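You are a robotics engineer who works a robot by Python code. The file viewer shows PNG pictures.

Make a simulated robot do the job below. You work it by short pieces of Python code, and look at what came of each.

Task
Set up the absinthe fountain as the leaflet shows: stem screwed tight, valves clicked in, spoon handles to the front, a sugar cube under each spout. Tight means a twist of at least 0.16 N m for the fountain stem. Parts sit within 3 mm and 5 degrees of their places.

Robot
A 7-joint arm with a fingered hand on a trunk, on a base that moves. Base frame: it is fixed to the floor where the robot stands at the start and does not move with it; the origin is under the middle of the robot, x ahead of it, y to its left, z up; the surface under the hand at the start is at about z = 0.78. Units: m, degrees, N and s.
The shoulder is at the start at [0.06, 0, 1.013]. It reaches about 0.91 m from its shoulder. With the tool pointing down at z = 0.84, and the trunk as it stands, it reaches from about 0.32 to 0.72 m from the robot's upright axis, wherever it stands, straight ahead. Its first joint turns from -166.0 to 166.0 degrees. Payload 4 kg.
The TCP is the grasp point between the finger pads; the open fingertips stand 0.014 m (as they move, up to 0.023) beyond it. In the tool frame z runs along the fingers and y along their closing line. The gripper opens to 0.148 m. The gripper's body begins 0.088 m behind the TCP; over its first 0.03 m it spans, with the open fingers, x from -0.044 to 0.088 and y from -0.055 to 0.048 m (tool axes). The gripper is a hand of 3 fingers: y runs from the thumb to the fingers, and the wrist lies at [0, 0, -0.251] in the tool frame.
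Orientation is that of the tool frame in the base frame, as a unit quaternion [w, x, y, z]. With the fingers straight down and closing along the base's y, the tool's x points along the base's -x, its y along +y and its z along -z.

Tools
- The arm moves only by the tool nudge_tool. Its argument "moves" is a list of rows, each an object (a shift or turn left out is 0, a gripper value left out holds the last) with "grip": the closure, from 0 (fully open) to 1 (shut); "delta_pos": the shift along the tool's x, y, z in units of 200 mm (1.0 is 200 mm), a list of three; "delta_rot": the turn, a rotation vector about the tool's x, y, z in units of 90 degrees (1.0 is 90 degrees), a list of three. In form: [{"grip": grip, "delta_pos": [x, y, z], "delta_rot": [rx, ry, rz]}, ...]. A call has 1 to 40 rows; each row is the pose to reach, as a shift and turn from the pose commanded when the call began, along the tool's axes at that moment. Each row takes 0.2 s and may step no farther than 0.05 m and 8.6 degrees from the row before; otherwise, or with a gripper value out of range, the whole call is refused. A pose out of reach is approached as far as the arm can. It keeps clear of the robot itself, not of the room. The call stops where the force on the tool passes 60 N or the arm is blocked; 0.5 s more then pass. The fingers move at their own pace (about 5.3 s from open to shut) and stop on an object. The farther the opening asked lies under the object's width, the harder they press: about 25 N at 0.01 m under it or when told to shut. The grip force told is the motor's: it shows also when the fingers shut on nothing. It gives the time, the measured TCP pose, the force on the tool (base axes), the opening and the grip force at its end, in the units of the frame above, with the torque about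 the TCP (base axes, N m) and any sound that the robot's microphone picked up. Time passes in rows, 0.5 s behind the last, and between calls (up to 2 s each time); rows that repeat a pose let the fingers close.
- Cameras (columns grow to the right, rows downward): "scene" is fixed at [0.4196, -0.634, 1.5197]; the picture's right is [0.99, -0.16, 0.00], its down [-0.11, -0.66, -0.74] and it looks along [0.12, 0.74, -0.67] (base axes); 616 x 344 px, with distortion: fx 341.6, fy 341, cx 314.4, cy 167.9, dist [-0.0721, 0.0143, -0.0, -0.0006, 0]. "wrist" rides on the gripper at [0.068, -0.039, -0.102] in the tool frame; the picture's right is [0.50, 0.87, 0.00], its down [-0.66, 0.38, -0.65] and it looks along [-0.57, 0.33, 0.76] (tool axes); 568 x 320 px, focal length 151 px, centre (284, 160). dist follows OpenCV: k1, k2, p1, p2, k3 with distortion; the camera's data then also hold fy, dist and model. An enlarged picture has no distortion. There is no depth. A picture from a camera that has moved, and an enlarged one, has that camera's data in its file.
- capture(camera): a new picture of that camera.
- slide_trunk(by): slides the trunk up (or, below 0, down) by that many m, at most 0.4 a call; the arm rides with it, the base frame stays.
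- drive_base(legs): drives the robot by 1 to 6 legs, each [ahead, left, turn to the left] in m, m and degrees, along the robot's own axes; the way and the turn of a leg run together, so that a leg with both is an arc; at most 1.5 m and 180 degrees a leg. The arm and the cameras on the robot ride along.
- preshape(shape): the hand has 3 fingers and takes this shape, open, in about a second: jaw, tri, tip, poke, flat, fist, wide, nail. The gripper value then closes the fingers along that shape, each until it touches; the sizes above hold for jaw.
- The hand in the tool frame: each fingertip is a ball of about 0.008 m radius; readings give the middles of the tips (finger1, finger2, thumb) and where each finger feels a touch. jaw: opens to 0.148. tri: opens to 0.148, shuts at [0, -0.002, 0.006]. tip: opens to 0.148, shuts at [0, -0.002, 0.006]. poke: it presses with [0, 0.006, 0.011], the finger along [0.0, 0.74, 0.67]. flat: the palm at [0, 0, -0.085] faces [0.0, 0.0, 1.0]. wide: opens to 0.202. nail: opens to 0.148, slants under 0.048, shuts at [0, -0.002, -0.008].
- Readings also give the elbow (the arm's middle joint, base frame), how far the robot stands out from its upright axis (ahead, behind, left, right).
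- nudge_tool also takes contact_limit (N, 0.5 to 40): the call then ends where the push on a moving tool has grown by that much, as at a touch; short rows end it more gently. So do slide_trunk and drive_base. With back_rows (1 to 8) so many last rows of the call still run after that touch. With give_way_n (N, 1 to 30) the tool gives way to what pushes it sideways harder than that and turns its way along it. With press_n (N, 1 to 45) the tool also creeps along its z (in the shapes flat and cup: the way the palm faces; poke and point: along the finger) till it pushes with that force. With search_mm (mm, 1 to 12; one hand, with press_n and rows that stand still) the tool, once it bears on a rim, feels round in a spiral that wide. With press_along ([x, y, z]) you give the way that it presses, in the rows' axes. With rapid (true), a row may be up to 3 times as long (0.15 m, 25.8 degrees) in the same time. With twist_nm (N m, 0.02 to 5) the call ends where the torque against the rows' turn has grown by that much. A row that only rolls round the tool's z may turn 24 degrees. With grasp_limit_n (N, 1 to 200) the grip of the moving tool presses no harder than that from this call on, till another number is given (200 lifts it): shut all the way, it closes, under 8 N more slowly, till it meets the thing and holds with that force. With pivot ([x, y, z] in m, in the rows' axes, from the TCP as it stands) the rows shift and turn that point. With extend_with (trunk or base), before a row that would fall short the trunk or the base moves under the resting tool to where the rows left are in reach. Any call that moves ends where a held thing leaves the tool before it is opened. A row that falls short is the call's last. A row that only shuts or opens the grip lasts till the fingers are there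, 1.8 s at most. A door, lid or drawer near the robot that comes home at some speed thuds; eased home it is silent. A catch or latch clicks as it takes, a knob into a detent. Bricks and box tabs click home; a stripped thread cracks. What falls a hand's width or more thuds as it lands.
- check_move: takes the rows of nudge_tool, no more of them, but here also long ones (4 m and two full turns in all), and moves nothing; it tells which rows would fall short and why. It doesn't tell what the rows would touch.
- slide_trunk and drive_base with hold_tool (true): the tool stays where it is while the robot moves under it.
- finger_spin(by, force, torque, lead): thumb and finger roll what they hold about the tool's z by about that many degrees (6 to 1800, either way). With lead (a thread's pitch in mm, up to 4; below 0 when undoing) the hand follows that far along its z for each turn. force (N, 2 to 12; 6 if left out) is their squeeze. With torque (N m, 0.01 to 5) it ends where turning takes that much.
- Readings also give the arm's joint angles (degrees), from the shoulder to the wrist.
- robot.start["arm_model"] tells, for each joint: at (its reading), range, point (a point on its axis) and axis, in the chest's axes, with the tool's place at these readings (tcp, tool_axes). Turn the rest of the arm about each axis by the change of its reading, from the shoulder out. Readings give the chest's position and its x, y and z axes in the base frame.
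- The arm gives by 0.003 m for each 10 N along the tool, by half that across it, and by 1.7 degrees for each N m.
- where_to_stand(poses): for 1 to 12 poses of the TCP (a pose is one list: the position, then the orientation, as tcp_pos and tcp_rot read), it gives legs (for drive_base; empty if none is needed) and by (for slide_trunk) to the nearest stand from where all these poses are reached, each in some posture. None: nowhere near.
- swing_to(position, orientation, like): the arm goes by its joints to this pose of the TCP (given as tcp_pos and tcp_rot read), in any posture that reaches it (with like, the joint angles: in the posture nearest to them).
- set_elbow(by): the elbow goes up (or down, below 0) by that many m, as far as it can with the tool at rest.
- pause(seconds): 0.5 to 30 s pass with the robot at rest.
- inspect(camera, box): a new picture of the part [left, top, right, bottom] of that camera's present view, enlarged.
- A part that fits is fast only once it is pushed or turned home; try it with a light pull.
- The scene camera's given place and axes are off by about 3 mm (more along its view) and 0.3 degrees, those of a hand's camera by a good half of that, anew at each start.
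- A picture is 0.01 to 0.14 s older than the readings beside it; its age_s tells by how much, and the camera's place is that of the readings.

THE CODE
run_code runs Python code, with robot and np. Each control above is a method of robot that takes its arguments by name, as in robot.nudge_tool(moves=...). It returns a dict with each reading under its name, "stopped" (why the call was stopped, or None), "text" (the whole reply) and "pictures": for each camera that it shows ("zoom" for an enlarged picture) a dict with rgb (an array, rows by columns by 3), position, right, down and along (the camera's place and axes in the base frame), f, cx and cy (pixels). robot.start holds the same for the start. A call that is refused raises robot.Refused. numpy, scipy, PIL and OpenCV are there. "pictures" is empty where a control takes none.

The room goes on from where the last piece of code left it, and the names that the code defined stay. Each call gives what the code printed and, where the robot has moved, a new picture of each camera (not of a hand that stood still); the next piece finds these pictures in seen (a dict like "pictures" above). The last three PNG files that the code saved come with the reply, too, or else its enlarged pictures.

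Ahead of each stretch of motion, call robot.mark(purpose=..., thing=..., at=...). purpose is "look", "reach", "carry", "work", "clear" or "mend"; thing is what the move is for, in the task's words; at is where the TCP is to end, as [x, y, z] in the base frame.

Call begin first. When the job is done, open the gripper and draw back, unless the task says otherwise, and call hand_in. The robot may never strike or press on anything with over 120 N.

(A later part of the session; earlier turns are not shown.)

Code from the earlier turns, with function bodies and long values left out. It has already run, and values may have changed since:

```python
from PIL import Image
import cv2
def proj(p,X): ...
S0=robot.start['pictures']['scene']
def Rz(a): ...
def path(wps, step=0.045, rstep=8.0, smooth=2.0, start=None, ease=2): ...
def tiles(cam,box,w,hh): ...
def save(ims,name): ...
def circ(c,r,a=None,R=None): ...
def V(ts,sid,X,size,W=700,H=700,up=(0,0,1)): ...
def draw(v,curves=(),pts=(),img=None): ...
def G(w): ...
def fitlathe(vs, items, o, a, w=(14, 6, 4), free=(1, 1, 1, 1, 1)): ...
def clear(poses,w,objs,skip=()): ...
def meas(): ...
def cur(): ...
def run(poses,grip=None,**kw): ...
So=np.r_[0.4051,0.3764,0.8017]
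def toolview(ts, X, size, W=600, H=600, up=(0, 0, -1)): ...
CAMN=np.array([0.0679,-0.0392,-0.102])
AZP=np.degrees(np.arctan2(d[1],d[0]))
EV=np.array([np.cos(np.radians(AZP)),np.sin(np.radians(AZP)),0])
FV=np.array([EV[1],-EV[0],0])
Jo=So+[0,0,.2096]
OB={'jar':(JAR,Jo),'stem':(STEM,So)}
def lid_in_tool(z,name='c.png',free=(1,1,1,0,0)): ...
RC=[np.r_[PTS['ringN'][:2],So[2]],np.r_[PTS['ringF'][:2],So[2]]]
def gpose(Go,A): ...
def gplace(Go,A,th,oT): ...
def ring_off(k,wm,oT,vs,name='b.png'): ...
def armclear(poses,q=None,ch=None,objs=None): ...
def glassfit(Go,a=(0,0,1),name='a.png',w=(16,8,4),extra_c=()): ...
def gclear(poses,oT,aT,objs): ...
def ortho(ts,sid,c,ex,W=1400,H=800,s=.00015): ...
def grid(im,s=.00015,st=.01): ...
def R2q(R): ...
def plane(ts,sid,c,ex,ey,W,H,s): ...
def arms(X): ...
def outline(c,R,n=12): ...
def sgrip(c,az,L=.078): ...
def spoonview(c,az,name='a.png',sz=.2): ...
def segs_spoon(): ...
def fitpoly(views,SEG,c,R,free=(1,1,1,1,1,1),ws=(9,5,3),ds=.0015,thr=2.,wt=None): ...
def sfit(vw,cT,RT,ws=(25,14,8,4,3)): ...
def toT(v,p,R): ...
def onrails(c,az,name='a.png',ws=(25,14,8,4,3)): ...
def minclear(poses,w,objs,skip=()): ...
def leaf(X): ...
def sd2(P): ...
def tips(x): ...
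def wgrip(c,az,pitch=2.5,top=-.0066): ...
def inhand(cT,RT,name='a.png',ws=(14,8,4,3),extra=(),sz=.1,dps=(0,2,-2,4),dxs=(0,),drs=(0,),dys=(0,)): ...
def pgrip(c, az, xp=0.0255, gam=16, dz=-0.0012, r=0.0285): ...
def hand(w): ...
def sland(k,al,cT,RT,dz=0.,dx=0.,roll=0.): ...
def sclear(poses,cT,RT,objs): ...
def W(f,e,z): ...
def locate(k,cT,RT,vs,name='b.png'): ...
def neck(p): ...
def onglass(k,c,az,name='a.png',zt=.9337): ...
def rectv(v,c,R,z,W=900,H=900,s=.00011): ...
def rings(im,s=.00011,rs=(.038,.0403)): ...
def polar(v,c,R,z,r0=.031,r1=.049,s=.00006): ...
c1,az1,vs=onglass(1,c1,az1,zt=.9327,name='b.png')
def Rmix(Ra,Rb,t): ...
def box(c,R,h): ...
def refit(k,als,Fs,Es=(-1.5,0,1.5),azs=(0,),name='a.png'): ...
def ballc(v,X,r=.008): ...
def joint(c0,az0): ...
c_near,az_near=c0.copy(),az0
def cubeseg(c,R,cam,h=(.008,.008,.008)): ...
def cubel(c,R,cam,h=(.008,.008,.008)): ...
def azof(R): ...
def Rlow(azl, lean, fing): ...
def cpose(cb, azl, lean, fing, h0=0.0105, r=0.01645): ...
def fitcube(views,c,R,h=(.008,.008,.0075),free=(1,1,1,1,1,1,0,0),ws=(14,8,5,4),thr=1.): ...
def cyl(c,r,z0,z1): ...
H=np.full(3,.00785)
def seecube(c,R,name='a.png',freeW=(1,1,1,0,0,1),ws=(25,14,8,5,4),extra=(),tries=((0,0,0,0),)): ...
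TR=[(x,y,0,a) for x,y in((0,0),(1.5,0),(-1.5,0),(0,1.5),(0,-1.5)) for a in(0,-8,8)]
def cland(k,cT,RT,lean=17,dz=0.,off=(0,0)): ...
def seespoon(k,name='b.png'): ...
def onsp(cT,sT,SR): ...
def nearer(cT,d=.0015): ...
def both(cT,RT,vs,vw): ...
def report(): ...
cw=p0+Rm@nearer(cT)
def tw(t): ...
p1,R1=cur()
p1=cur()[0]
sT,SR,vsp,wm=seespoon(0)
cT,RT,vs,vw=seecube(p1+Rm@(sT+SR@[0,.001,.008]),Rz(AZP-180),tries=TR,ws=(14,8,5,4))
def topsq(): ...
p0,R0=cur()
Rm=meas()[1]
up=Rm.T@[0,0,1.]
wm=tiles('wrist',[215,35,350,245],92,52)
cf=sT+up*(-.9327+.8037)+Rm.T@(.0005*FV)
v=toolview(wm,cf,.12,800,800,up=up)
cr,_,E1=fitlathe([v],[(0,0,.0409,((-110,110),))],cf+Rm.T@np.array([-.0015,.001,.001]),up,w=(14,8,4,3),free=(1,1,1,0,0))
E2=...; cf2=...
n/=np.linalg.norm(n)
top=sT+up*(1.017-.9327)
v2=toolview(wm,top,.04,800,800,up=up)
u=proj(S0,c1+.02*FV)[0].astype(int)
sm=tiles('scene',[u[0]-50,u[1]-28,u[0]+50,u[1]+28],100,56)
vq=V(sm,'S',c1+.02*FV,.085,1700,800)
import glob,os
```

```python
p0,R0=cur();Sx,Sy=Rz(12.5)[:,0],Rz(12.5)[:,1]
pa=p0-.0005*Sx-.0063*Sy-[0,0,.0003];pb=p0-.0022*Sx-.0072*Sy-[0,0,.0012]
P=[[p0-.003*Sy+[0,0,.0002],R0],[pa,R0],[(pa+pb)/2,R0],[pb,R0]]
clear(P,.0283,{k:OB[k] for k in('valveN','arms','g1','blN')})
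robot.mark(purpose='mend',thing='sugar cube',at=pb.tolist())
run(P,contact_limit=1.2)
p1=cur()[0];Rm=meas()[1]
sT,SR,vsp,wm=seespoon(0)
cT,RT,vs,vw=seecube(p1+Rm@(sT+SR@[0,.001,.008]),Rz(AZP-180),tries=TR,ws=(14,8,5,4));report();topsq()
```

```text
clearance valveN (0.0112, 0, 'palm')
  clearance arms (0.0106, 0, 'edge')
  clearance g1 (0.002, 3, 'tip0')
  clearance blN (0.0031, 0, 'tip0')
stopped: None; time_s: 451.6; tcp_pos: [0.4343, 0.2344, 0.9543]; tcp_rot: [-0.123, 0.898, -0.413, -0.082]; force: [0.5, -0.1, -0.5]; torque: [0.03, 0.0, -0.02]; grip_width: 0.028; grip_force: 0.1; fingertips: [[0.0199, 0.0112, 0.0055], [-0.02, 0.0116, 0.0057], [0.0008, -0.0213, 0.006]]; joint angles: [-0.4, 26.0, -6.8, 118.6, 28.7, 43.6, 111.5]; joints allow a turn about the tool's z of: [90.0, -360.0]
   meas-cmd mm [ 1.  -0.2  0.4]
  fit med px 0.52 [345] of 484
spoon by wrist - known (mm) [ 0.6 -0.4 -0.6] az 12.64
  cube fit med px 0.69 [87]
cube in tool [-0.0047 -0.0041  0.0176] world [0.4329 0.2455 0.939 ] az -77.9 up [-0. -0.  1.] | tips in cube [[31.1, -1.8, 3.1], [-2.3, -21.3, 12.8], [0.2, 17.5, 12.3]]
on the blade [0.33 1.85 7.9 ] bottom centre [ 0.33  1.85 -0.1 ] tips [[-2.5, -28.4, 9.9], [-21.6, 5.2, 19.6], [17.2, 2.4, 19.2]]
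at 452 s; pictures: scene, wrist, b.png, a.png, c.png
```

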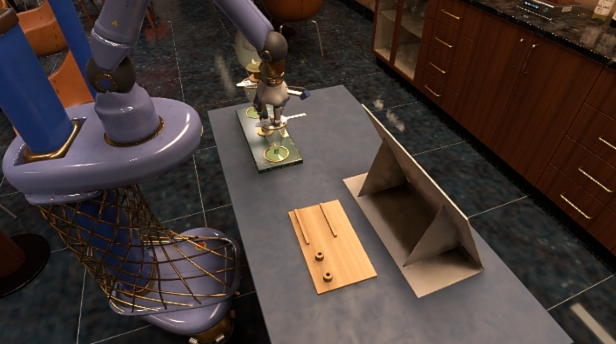

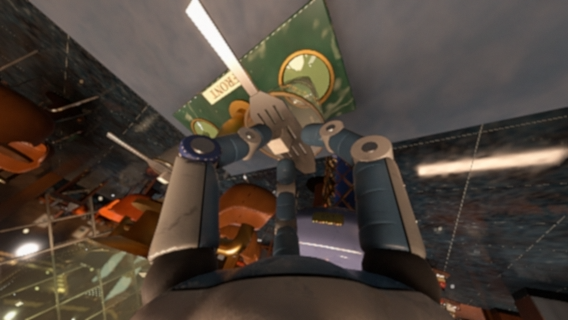

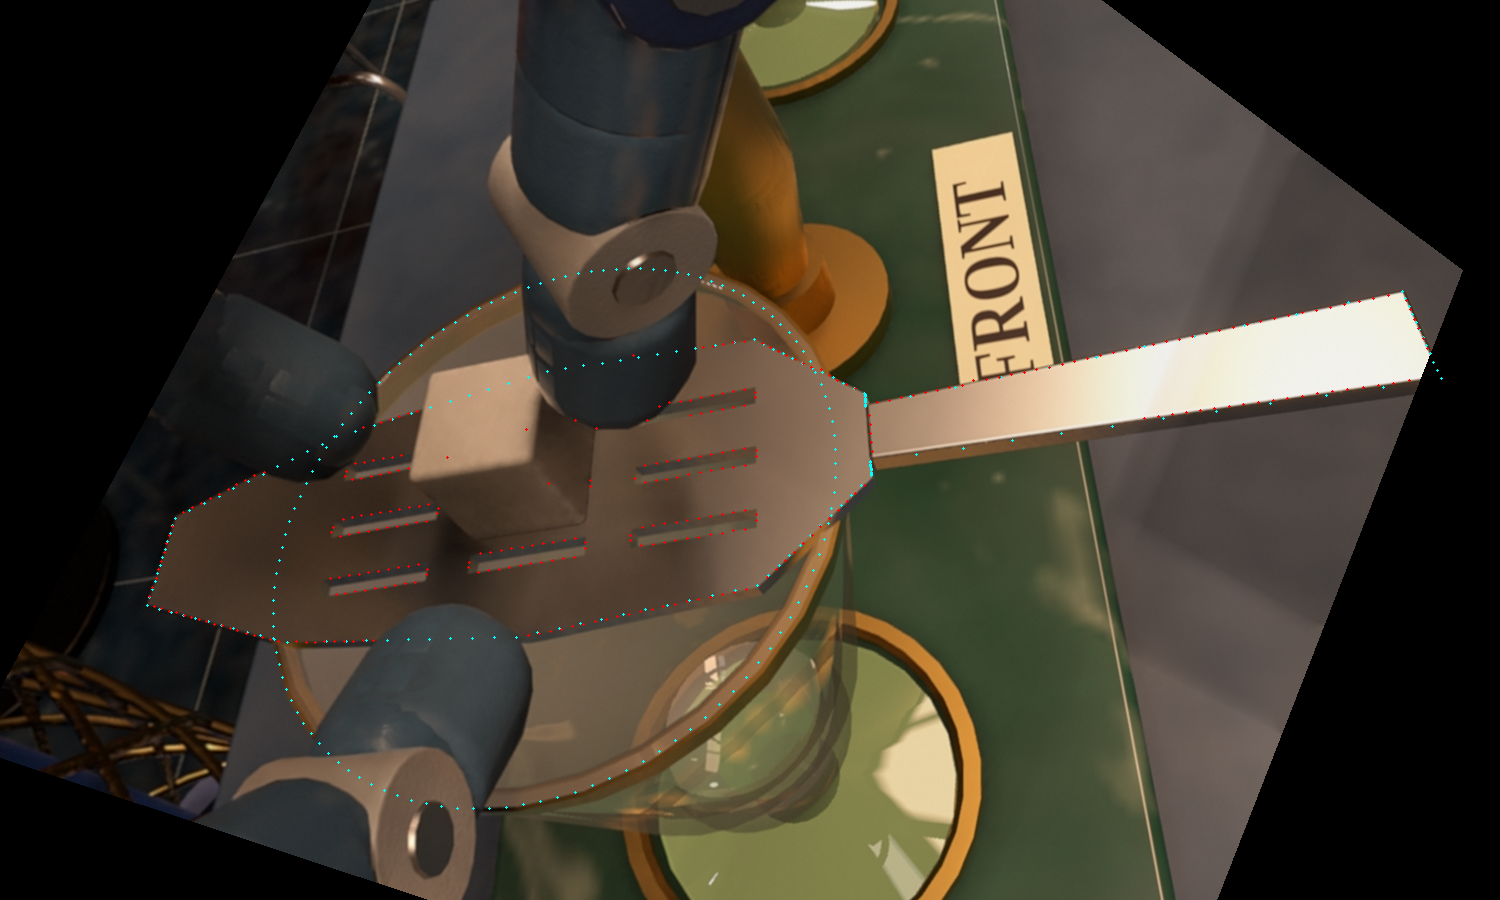

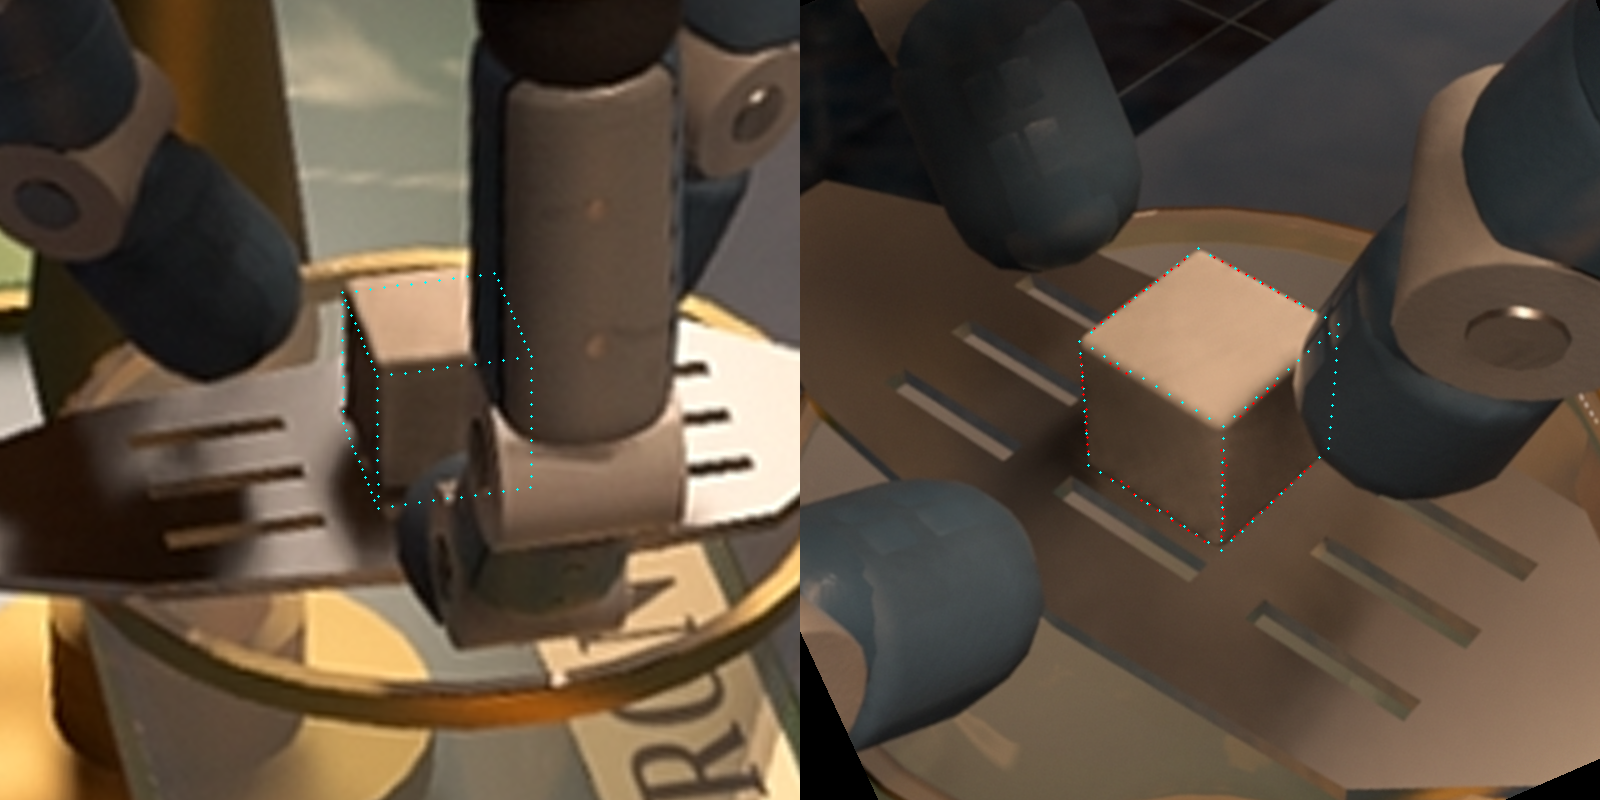

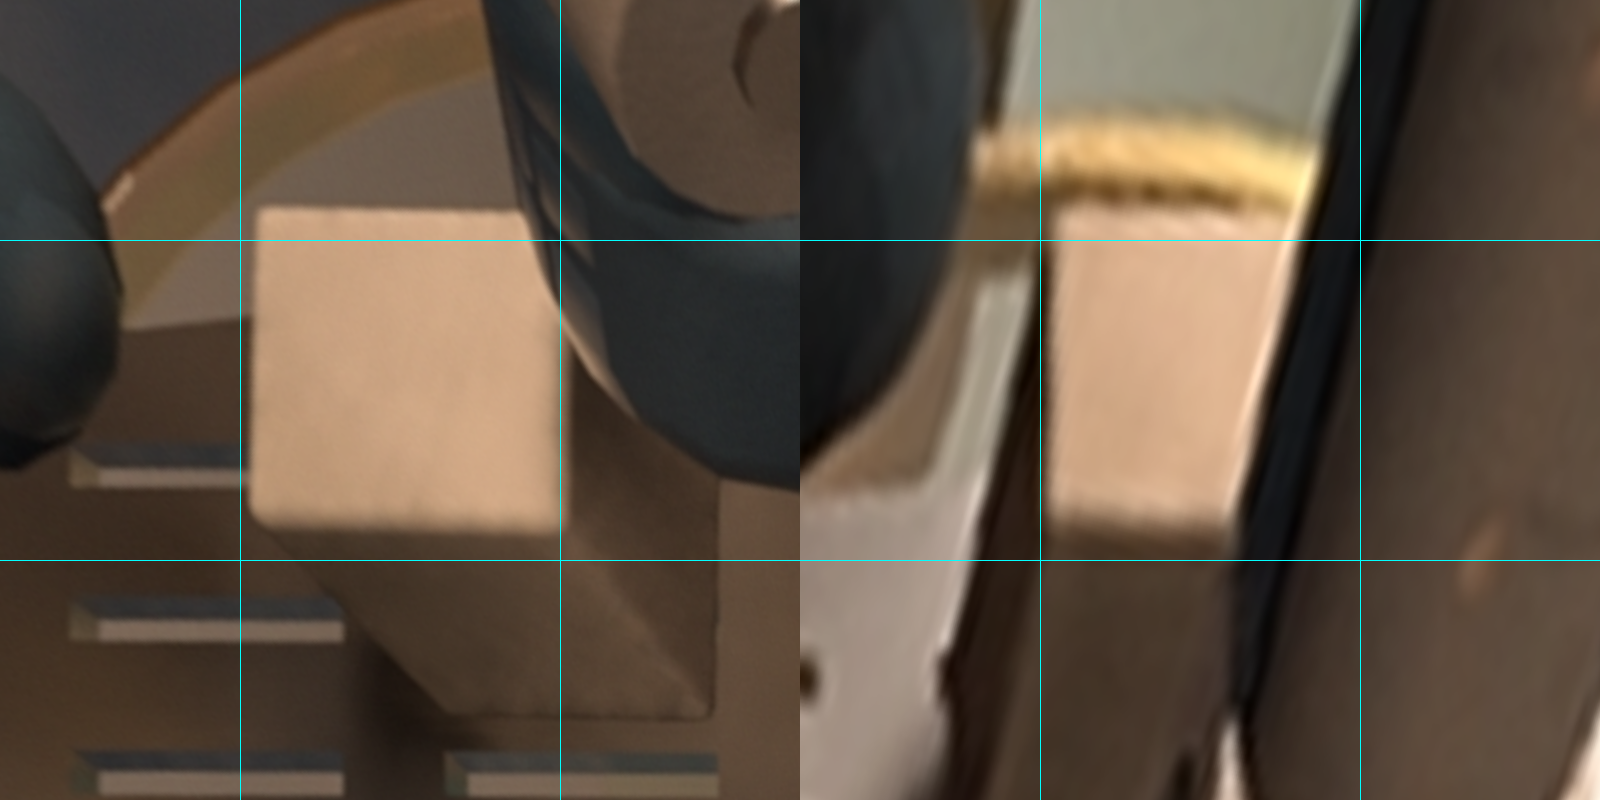

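```python
p0,R0=cur()
P=[[p0-[0,0,.001]-.0002*Sx,R0],[p0-[0,0,.0015]-.0008*Sx,R0],[p0-[0,0,.0015]-.0015*Sx-.0001*Sy,R0],[p0-[0,0,.0015]-.0021*Sx-.0002*Sy,R0]]
run(P,contact_limit=1.2)
p1=cur()[0];Rm=meas()[1]
sT,SR,vsp,wm=seespoon(0)
cT,RT,vs,vw=seecube(p1+Rm@(sT+SR@[-.0005,.0015,.008]),Rz(AZP-180),tries=TR,ws=(14,8,5,4));report();topsq()
```

```text
stopped: None; time_s: 452.8; tcp_pos: [0.4314, 0.2346, 0.9526]; tcp_rot: [-0.123, 0.898, -0.413, -0.082]; force: [-0.7, 0.6, 0.1]; torque: [0.01, 0.02, -0.01]; grip_width: 0.028; grip_force: 0.0; fingertips: [[0.0199, 0.0112, 0.0055], [-0.02, 0.0116, 0.0057], [0.0008, -0.0213, 0.006]]; joint angles: [-0.3, 25.8, -6.8, 119.2, 28.8, 43.3, 111.2]; joints allow a turn about the tool's z of: [90.0, -360.0]
   meas-cmd mm [-0.2  0.7  0.1]
  fit med px 0.63 [348] of 484
spoon by wrist - known (mm) [ 1.  -0.2 -0.8] az 12.65
  cube fit med px 0.81 [76]
cube in tool [-0.004  -0.0066  0.0165] world [0.4332 0.2458 0.9387] az -77.35 up [-0.  0.  1.] | tips in cube [[31.4, -4.6, 1.9], [-2.3, -23.8, 11.6], [0.6, 15.0, 11.1]]
on the blade [0.3  1.87 7.9 ] bottom centre [ 0.3   1.87 -0.1 ] tips [[-5.0, -28.6, 8.6], [-24.2, 5.1, 18.3], [14.7, 2.2, 17.9]]
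at 453 s; pictures: scene, wrist, b.png, a.png, c.png
```

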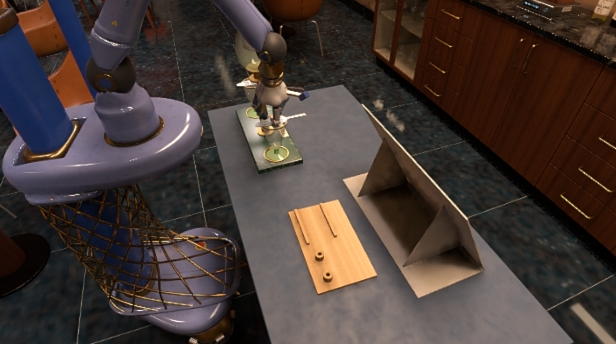

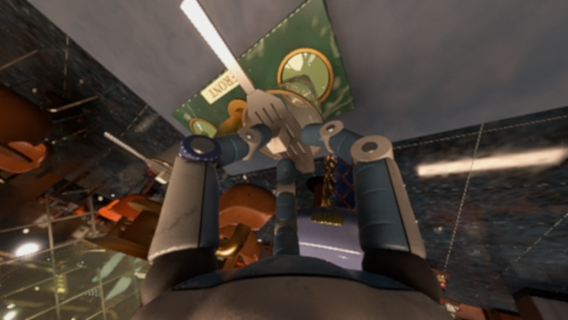

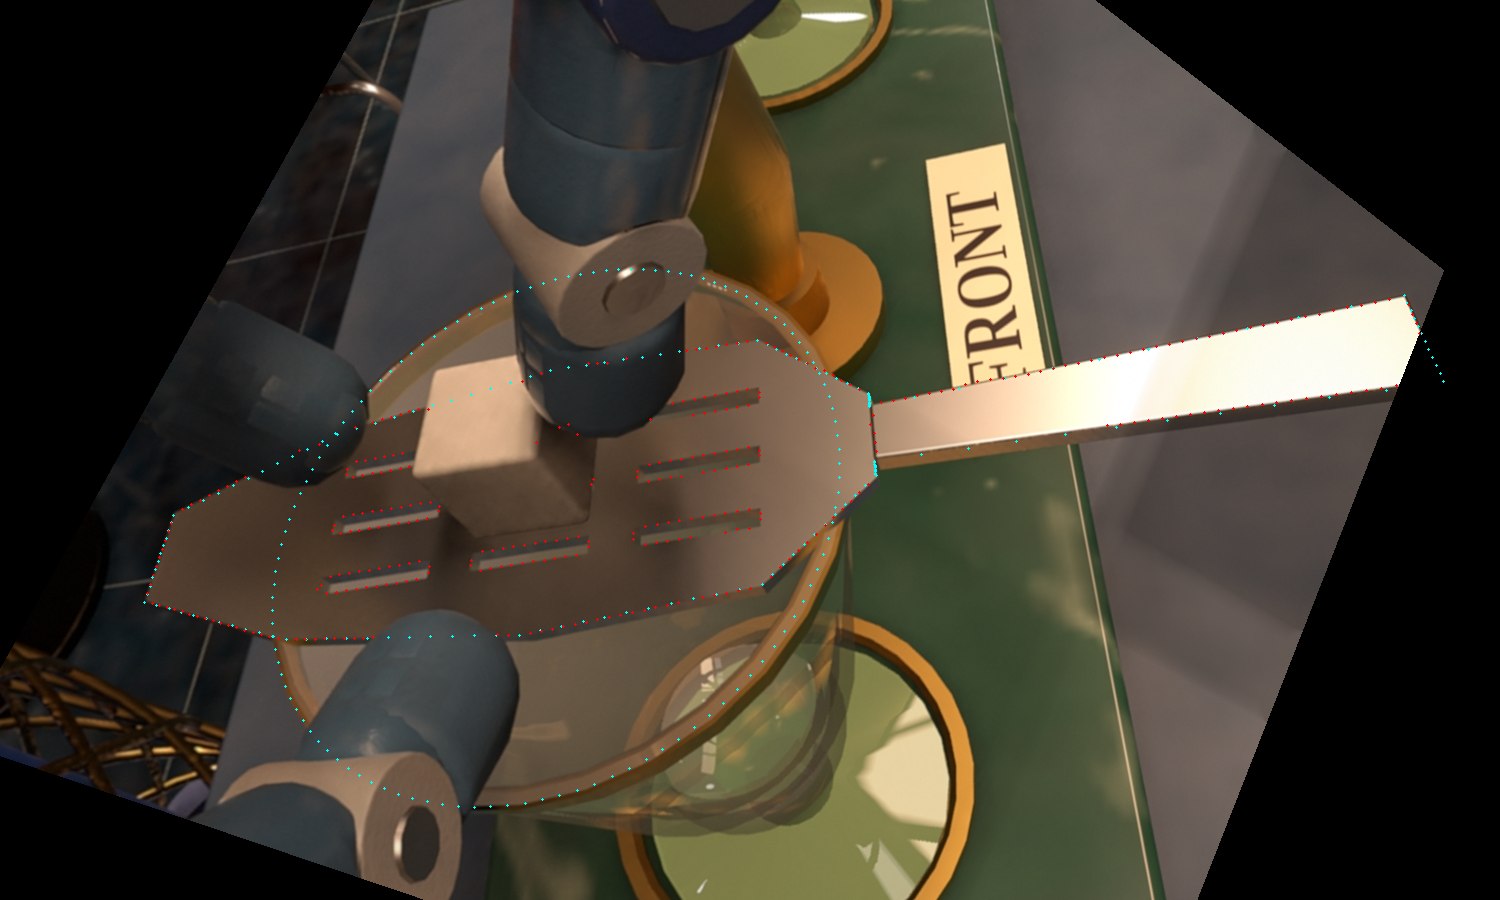

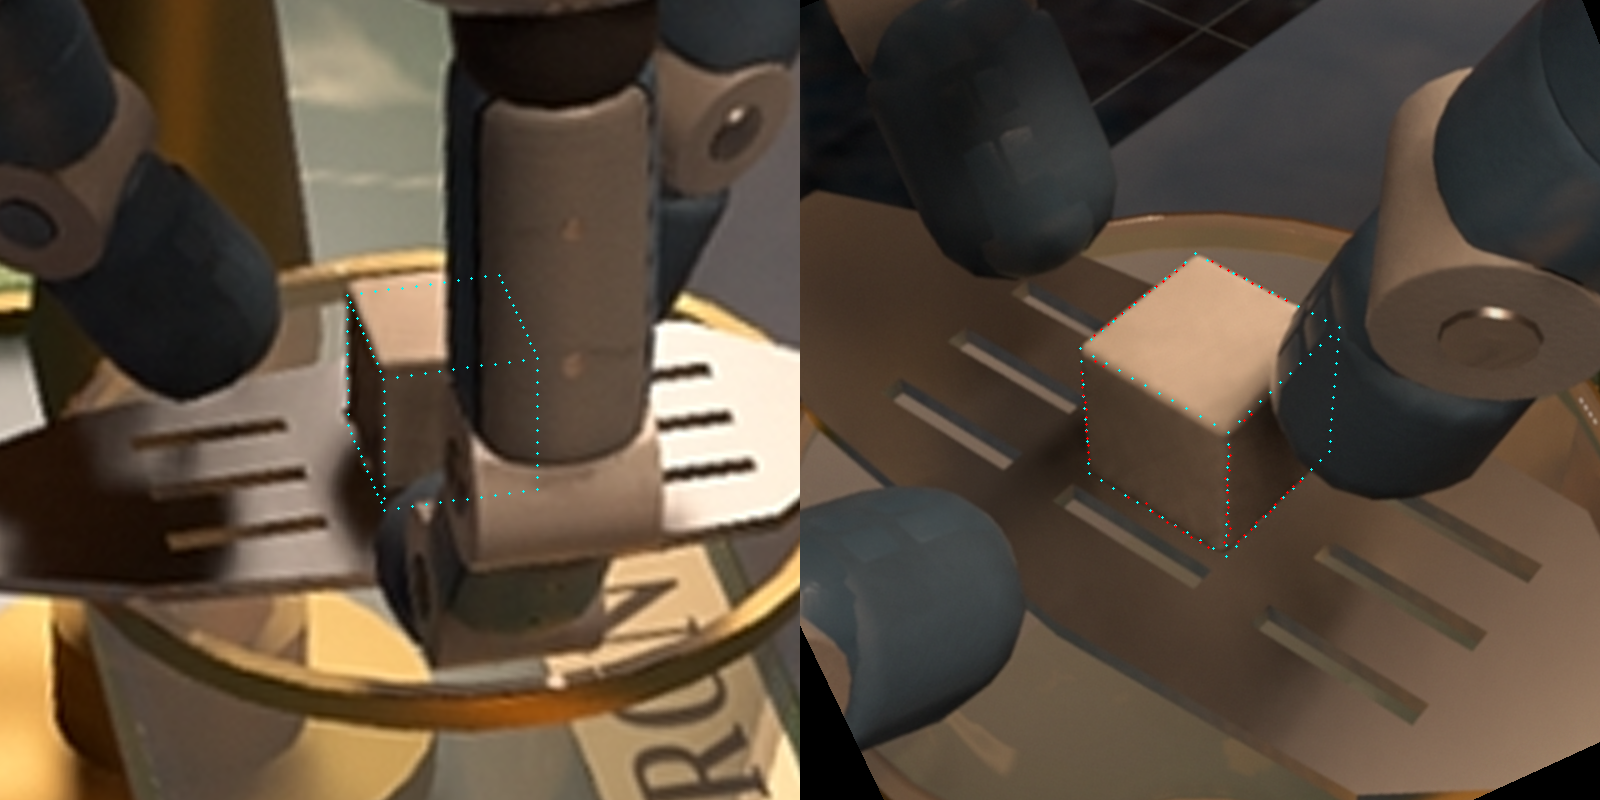

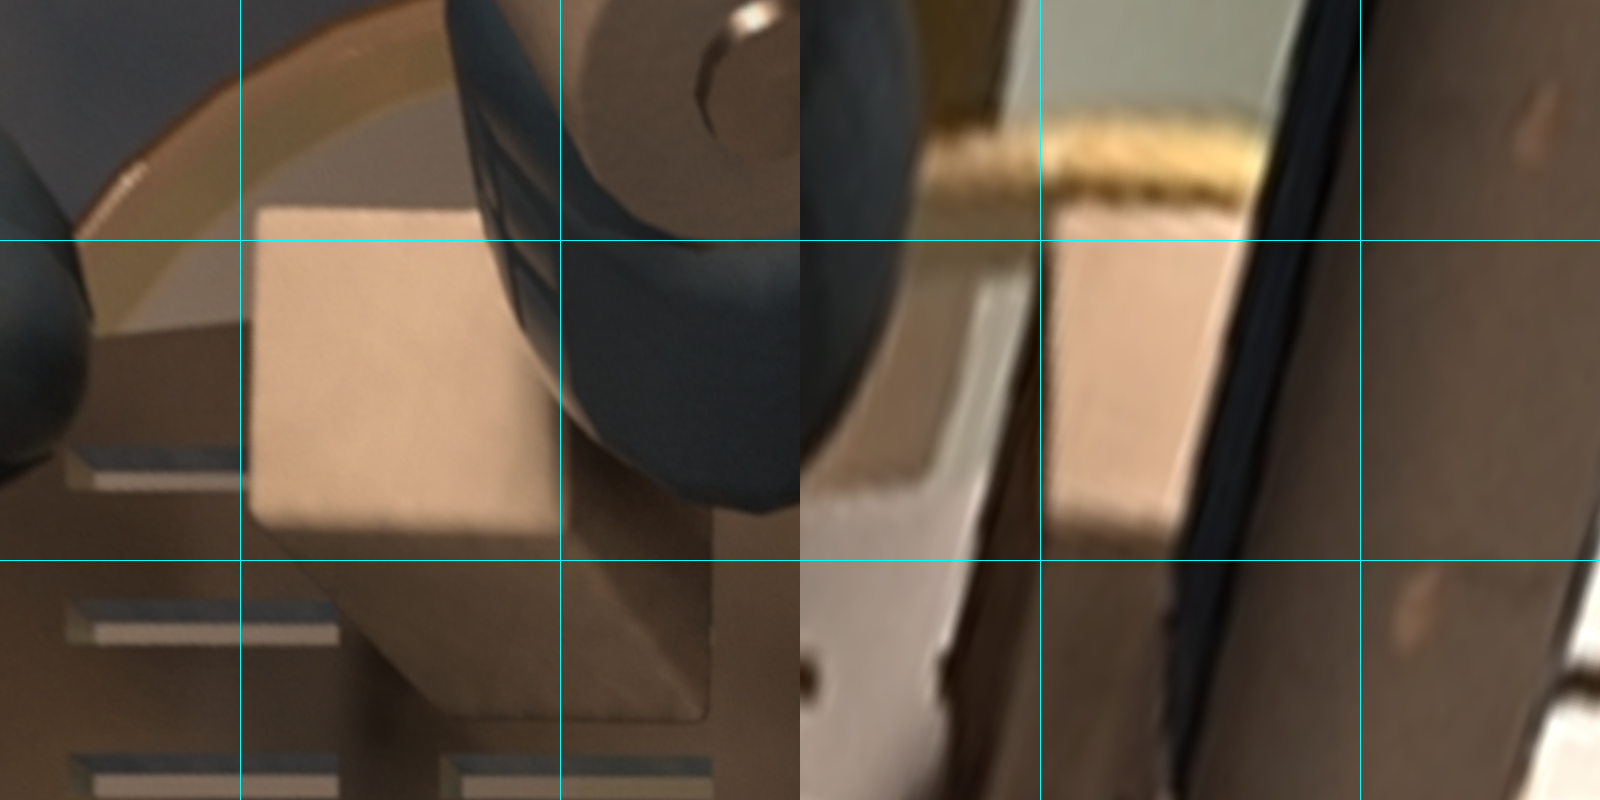

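```python
p0,R0=cur()
run([[p0-.0007*Sx-.0001*Sy,R0],[p0-.0014*Sx-.0002*Sy,R0]],contact_limit=1.2)
p1=cur()[0];Rm=meas()[1]
sT,SR,vsp,wm=seespoon(0)
cT,RT,vs,vw=seecube(p1+Rm@(sT+SR@[-.0005,.0015,.008]),Rz(AZP-180),tries=TR,ws=(14,8,5,4));report();topsq()
```

```text
stopped: None; time_s: 453.5; tcp_pos: [0.4293, 0.2337, 0.9534]; tcp_rot: [-0.123, 0.898, -0.413, -0.082]; force: [-0.2, 0.6, 0.0]; torque: [0.03, 0.0, 0.02]; grip_width: 0.028; grip_force: 0.0; fingertips: [[0.0199, 0.0112, 0.0055], [-0.02, 0.0116, 0.0057], [0.0008, -0.0213, 0.006]]; joint angles: [-0.2, 25.7, -6.8, 119.5, 28.9, 43.1, 111.0]; joints allow a turn about the tool's z of: [90.0, -360.0]
   meas-cmd mm [-0.9  0.1  0.9]
  fit med px 0.65 [335] of 484
spoon by wrist - known (mm) [ 1.1 -0.5 -0.2] az 12.63
  cube fit med px 0.63 [80]
cube in tool [-0.0039 -0.0065  0.0162] world [0.4316 0.2451 0.9392] az -76.61 up [-0.  0.  1.] | tips in cube [[31.1, -5.0, 1.6], [-2.8, -23.7, 11.3], [0.5, 15.1, 10.9]]
on the blade [-1.36  1.85  7.9 ] bottom centre [-1.36  1.85 -0.1 ] tips [[-6.6, -28.3, 8.3], [-25.8, 5.3, 18.0], [13.0, 2.5, 17.6]]
at 454 s; pictures: scene, wrist, b.png, a.png, c.png
```

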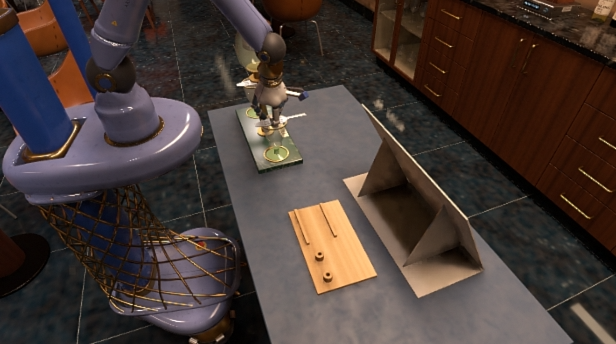

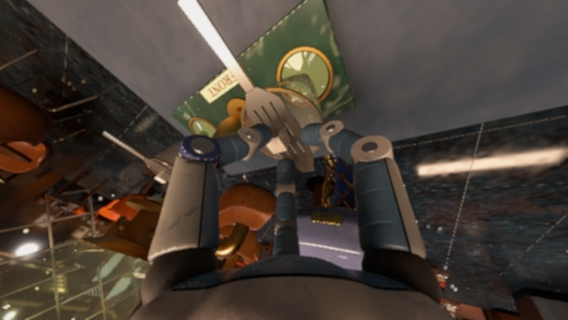

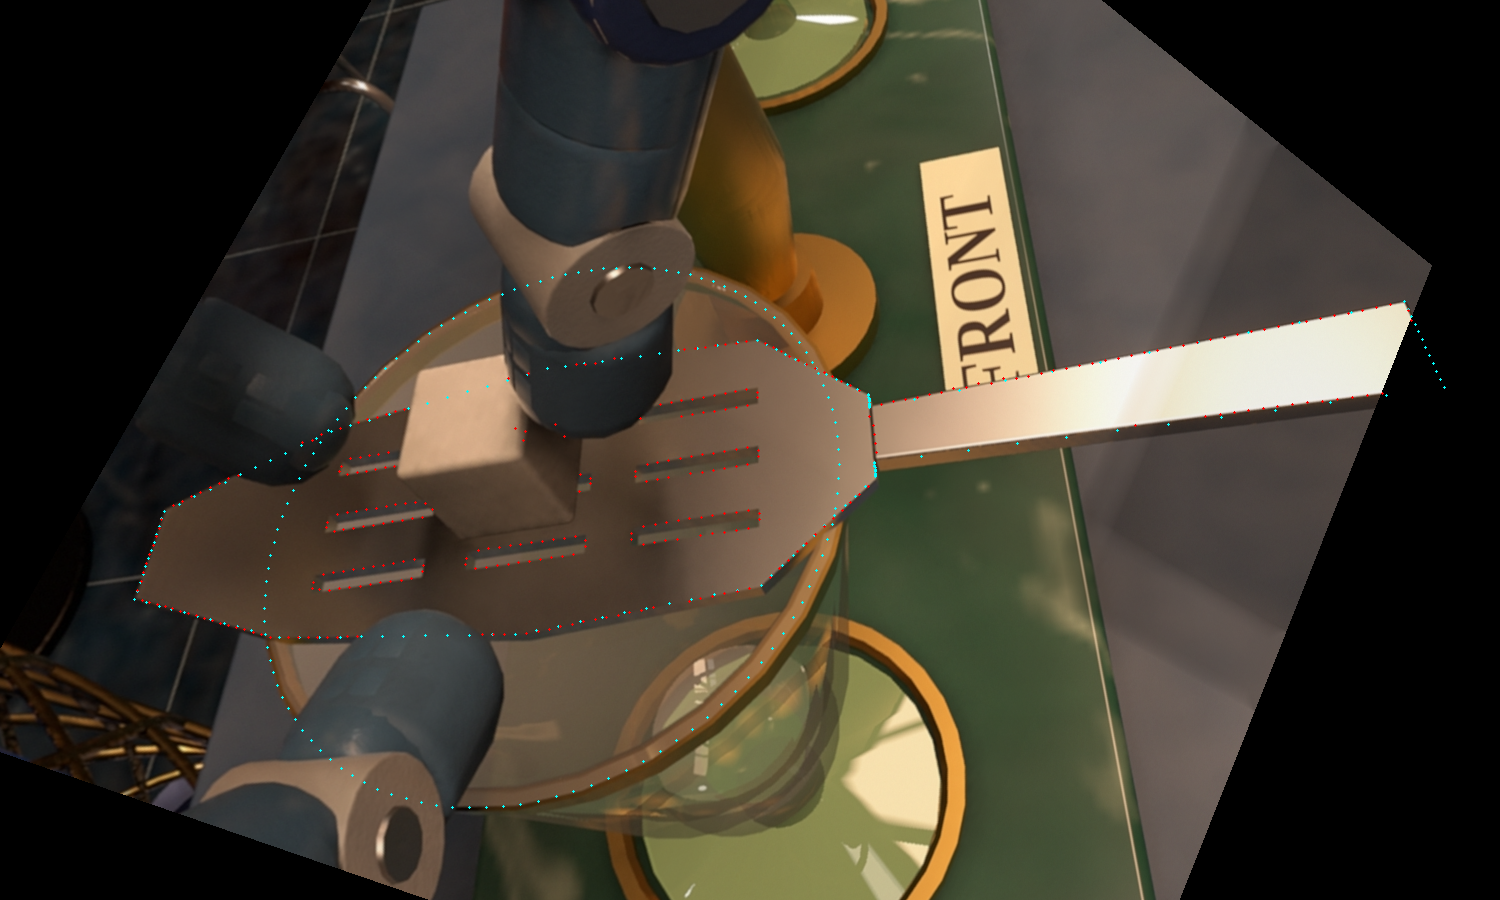

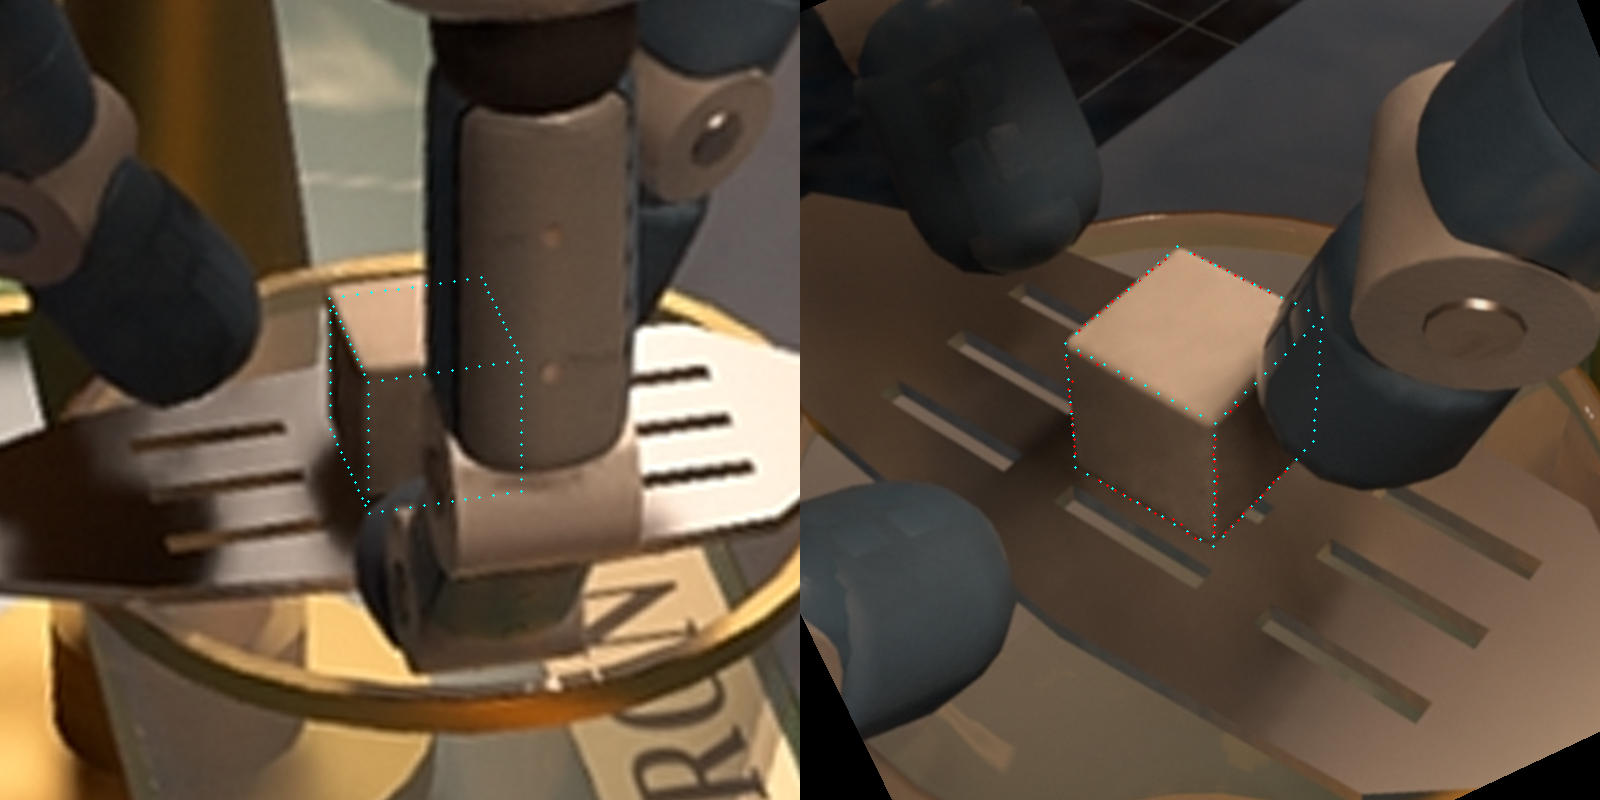

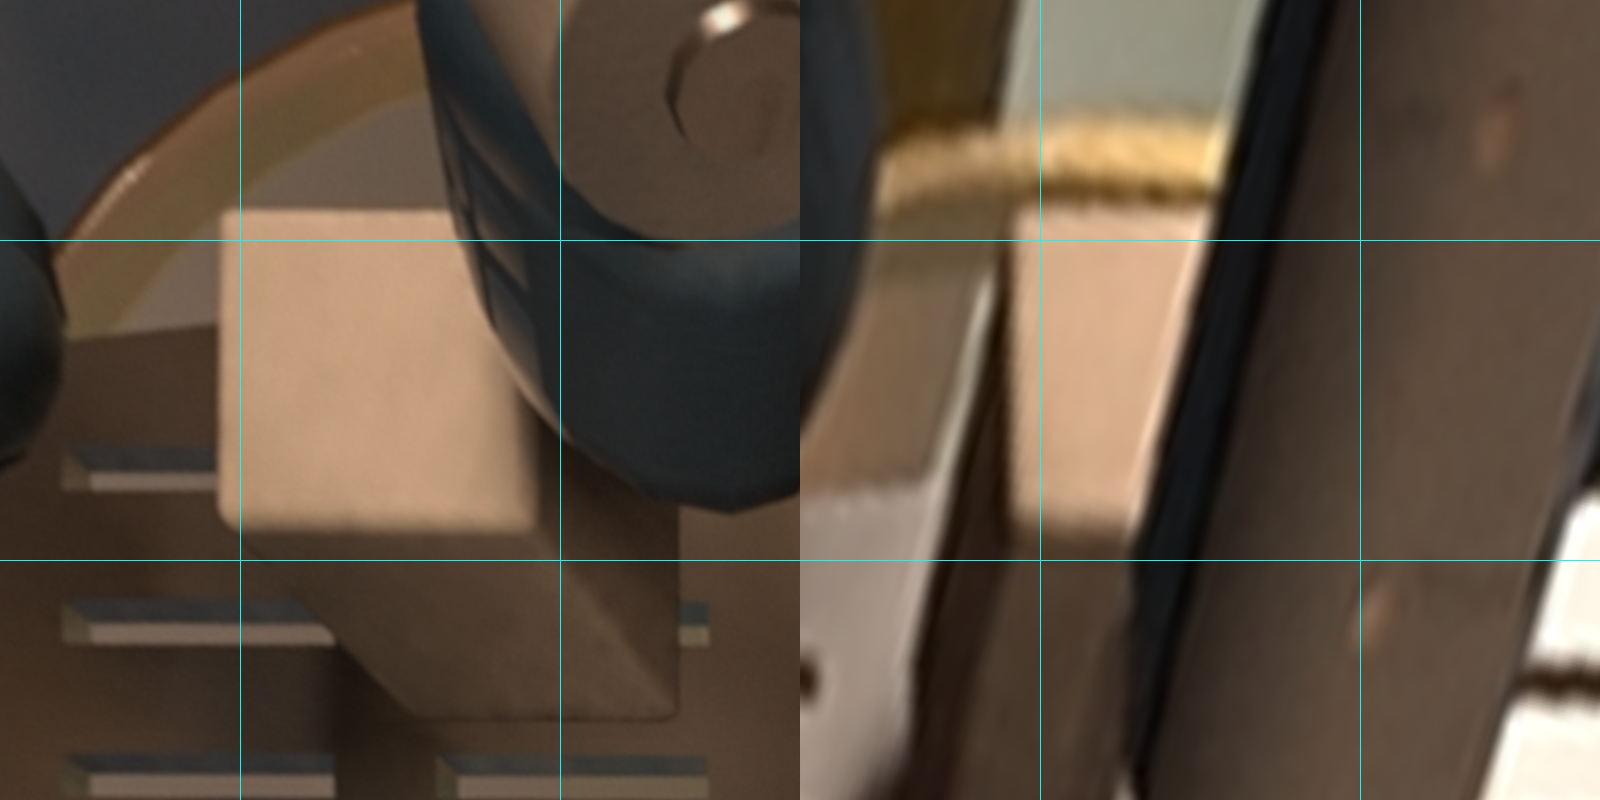

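```python
p0,R0=cur()
OB['cuN']=box(c_near+Rz(12.5)@[-.0011,.0015,.008],Rz(12.4),np.full(3,.008))
pe=W(.0,-.40,1.0);Re=Rlow(AZP-180,5,0)
s0=[p0+.003*Sx+[0,0,.001],R0]
P=[s0]+path([(p0+.006*Sx-.004*EV+[0,0,.017],R0),(p0+.006*Sx-.07*EV+[0,0,.028],R0),(pe,Re)],step=.035,rstep=6,ease=4,smooth=1.4,start=s0)
P=[list(q)+[None]*(3-len(q)) for q in P]
ws=[.028]*len(P)
for i in range(5,len(P)): ws[i]=min(.09,.028+(i-4)*.008)
P[5][2]=G(.09)
clear(P,ws,OB);armclear(P);print((np.array([q[0] for q in P[:6]])-p0)@Rz(12.5))
robot.mark(purpose='clear',thing='sugar cube',at=pe.tolist())
run(P)
```

```text
clearance valveN (0.0157, 0, 'palm')
  clearance g1 (0.0019, 0, 'tip0')
  clearance arms (0.0105, 0, 'palm')
  clearance spN (0.0104, 0, 'tip1')
  clearance blN (0.004, 0, 'tip0')
  clearance cuN (0.0027, 0, 'tip2')
  arm clearance (0.109, 0, 'valveN') end q [ 16.  35. -18.  92.  16.  59.  99.] 0.0
[[ 0.003  -0.      0.001 ]
 [ 0.0041 -0.002   0.007 ]
 [ 0.0055 -0.0091  0.0159]
 [ 0.0056 -0.0274  0.0209]
 [ 0.0052 -0.054   0.0253]
 [ 0.0045 -0.0874  0.0298]]
stopped: None; time_s: 456.6; tcp_pos: [0.4851, -0.0155, 0.9996]; tcp_rot: [-0.036, 0.911, -0.411, -0.027]; force: [0.8, 0.0, -0.6]; torque: [0.01, -0.01, -0.02]; grip_width: 0.0903; grip_force: 0.0; fingertips: [[0.0448, 0.027, 0.0057], [-0.0447, 0.0268, 0.0059], [-0.0001, -0.0534, 0.0065]]; joint angles: [15.0, 34.8, -18.6, 92.2, 16.7, 59.1, 98.8]; joints allow a turn about the tool's z of: [100.0, -330.0]
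   meas-cmd mm [-0.5 -0.1 -0.4]
at 457 s; pictures: scene, wrist
```

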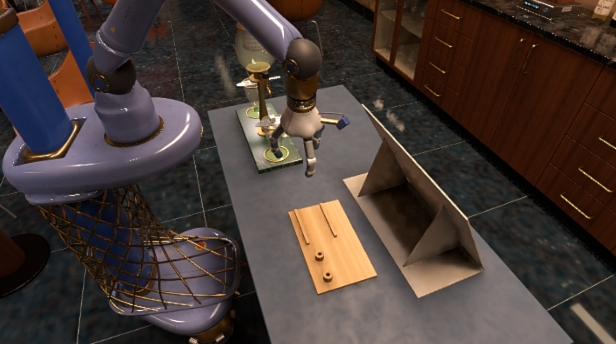

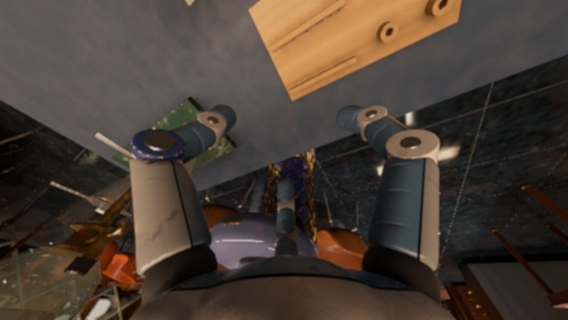

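```python
sm=tiles('scene',[220,0,320,175],100,56)
v=V(sm,'S',W(0,-.02,.99),.40,700,1250)
cn=c_near+Rz(12.5)@[-.0011,.0015,.008]
vs=V(sm,'S',cn,.08,800,800)
cc,R,_,E=fitcube([vs],cn,Rz(12.4),H,free=(1,1,0,0,0,1,0,0));d=cc-RC[0];print('near cube - ring',d@FV*1e3,d@EV*1e3,azof(R))
v2=V(sm,'S',W(0,-.07,1.0),.16,1000,1250)
save([draw(v),draw(v2,[np.linspace(np.r_[RC[0][:2],.95],np.r_[RC[0][:2],1.017],40),outline(c_near,Rz(12.45)),outline(c1,Rz(az1)),cubel(cn,Rz(12.4),v2['position'],H)])],'a.png')
wm=tiles('wrist',[0,100,200,320],92,52);p0,R0=cur();Rm=meas()[1]
save([draw(toolview(wm,Rm.T@(W(0,0,1.0)-p0),.42,900,1100,up=Rm.T@[0,0,1.]))],'b.png')
```

```text
cube fit med px 0.55 [109]
near cube - ring -1.2984144397086146 -0.14994632584724468 12.35745756510489
at 457 s; pictures: a.png, b.png
```

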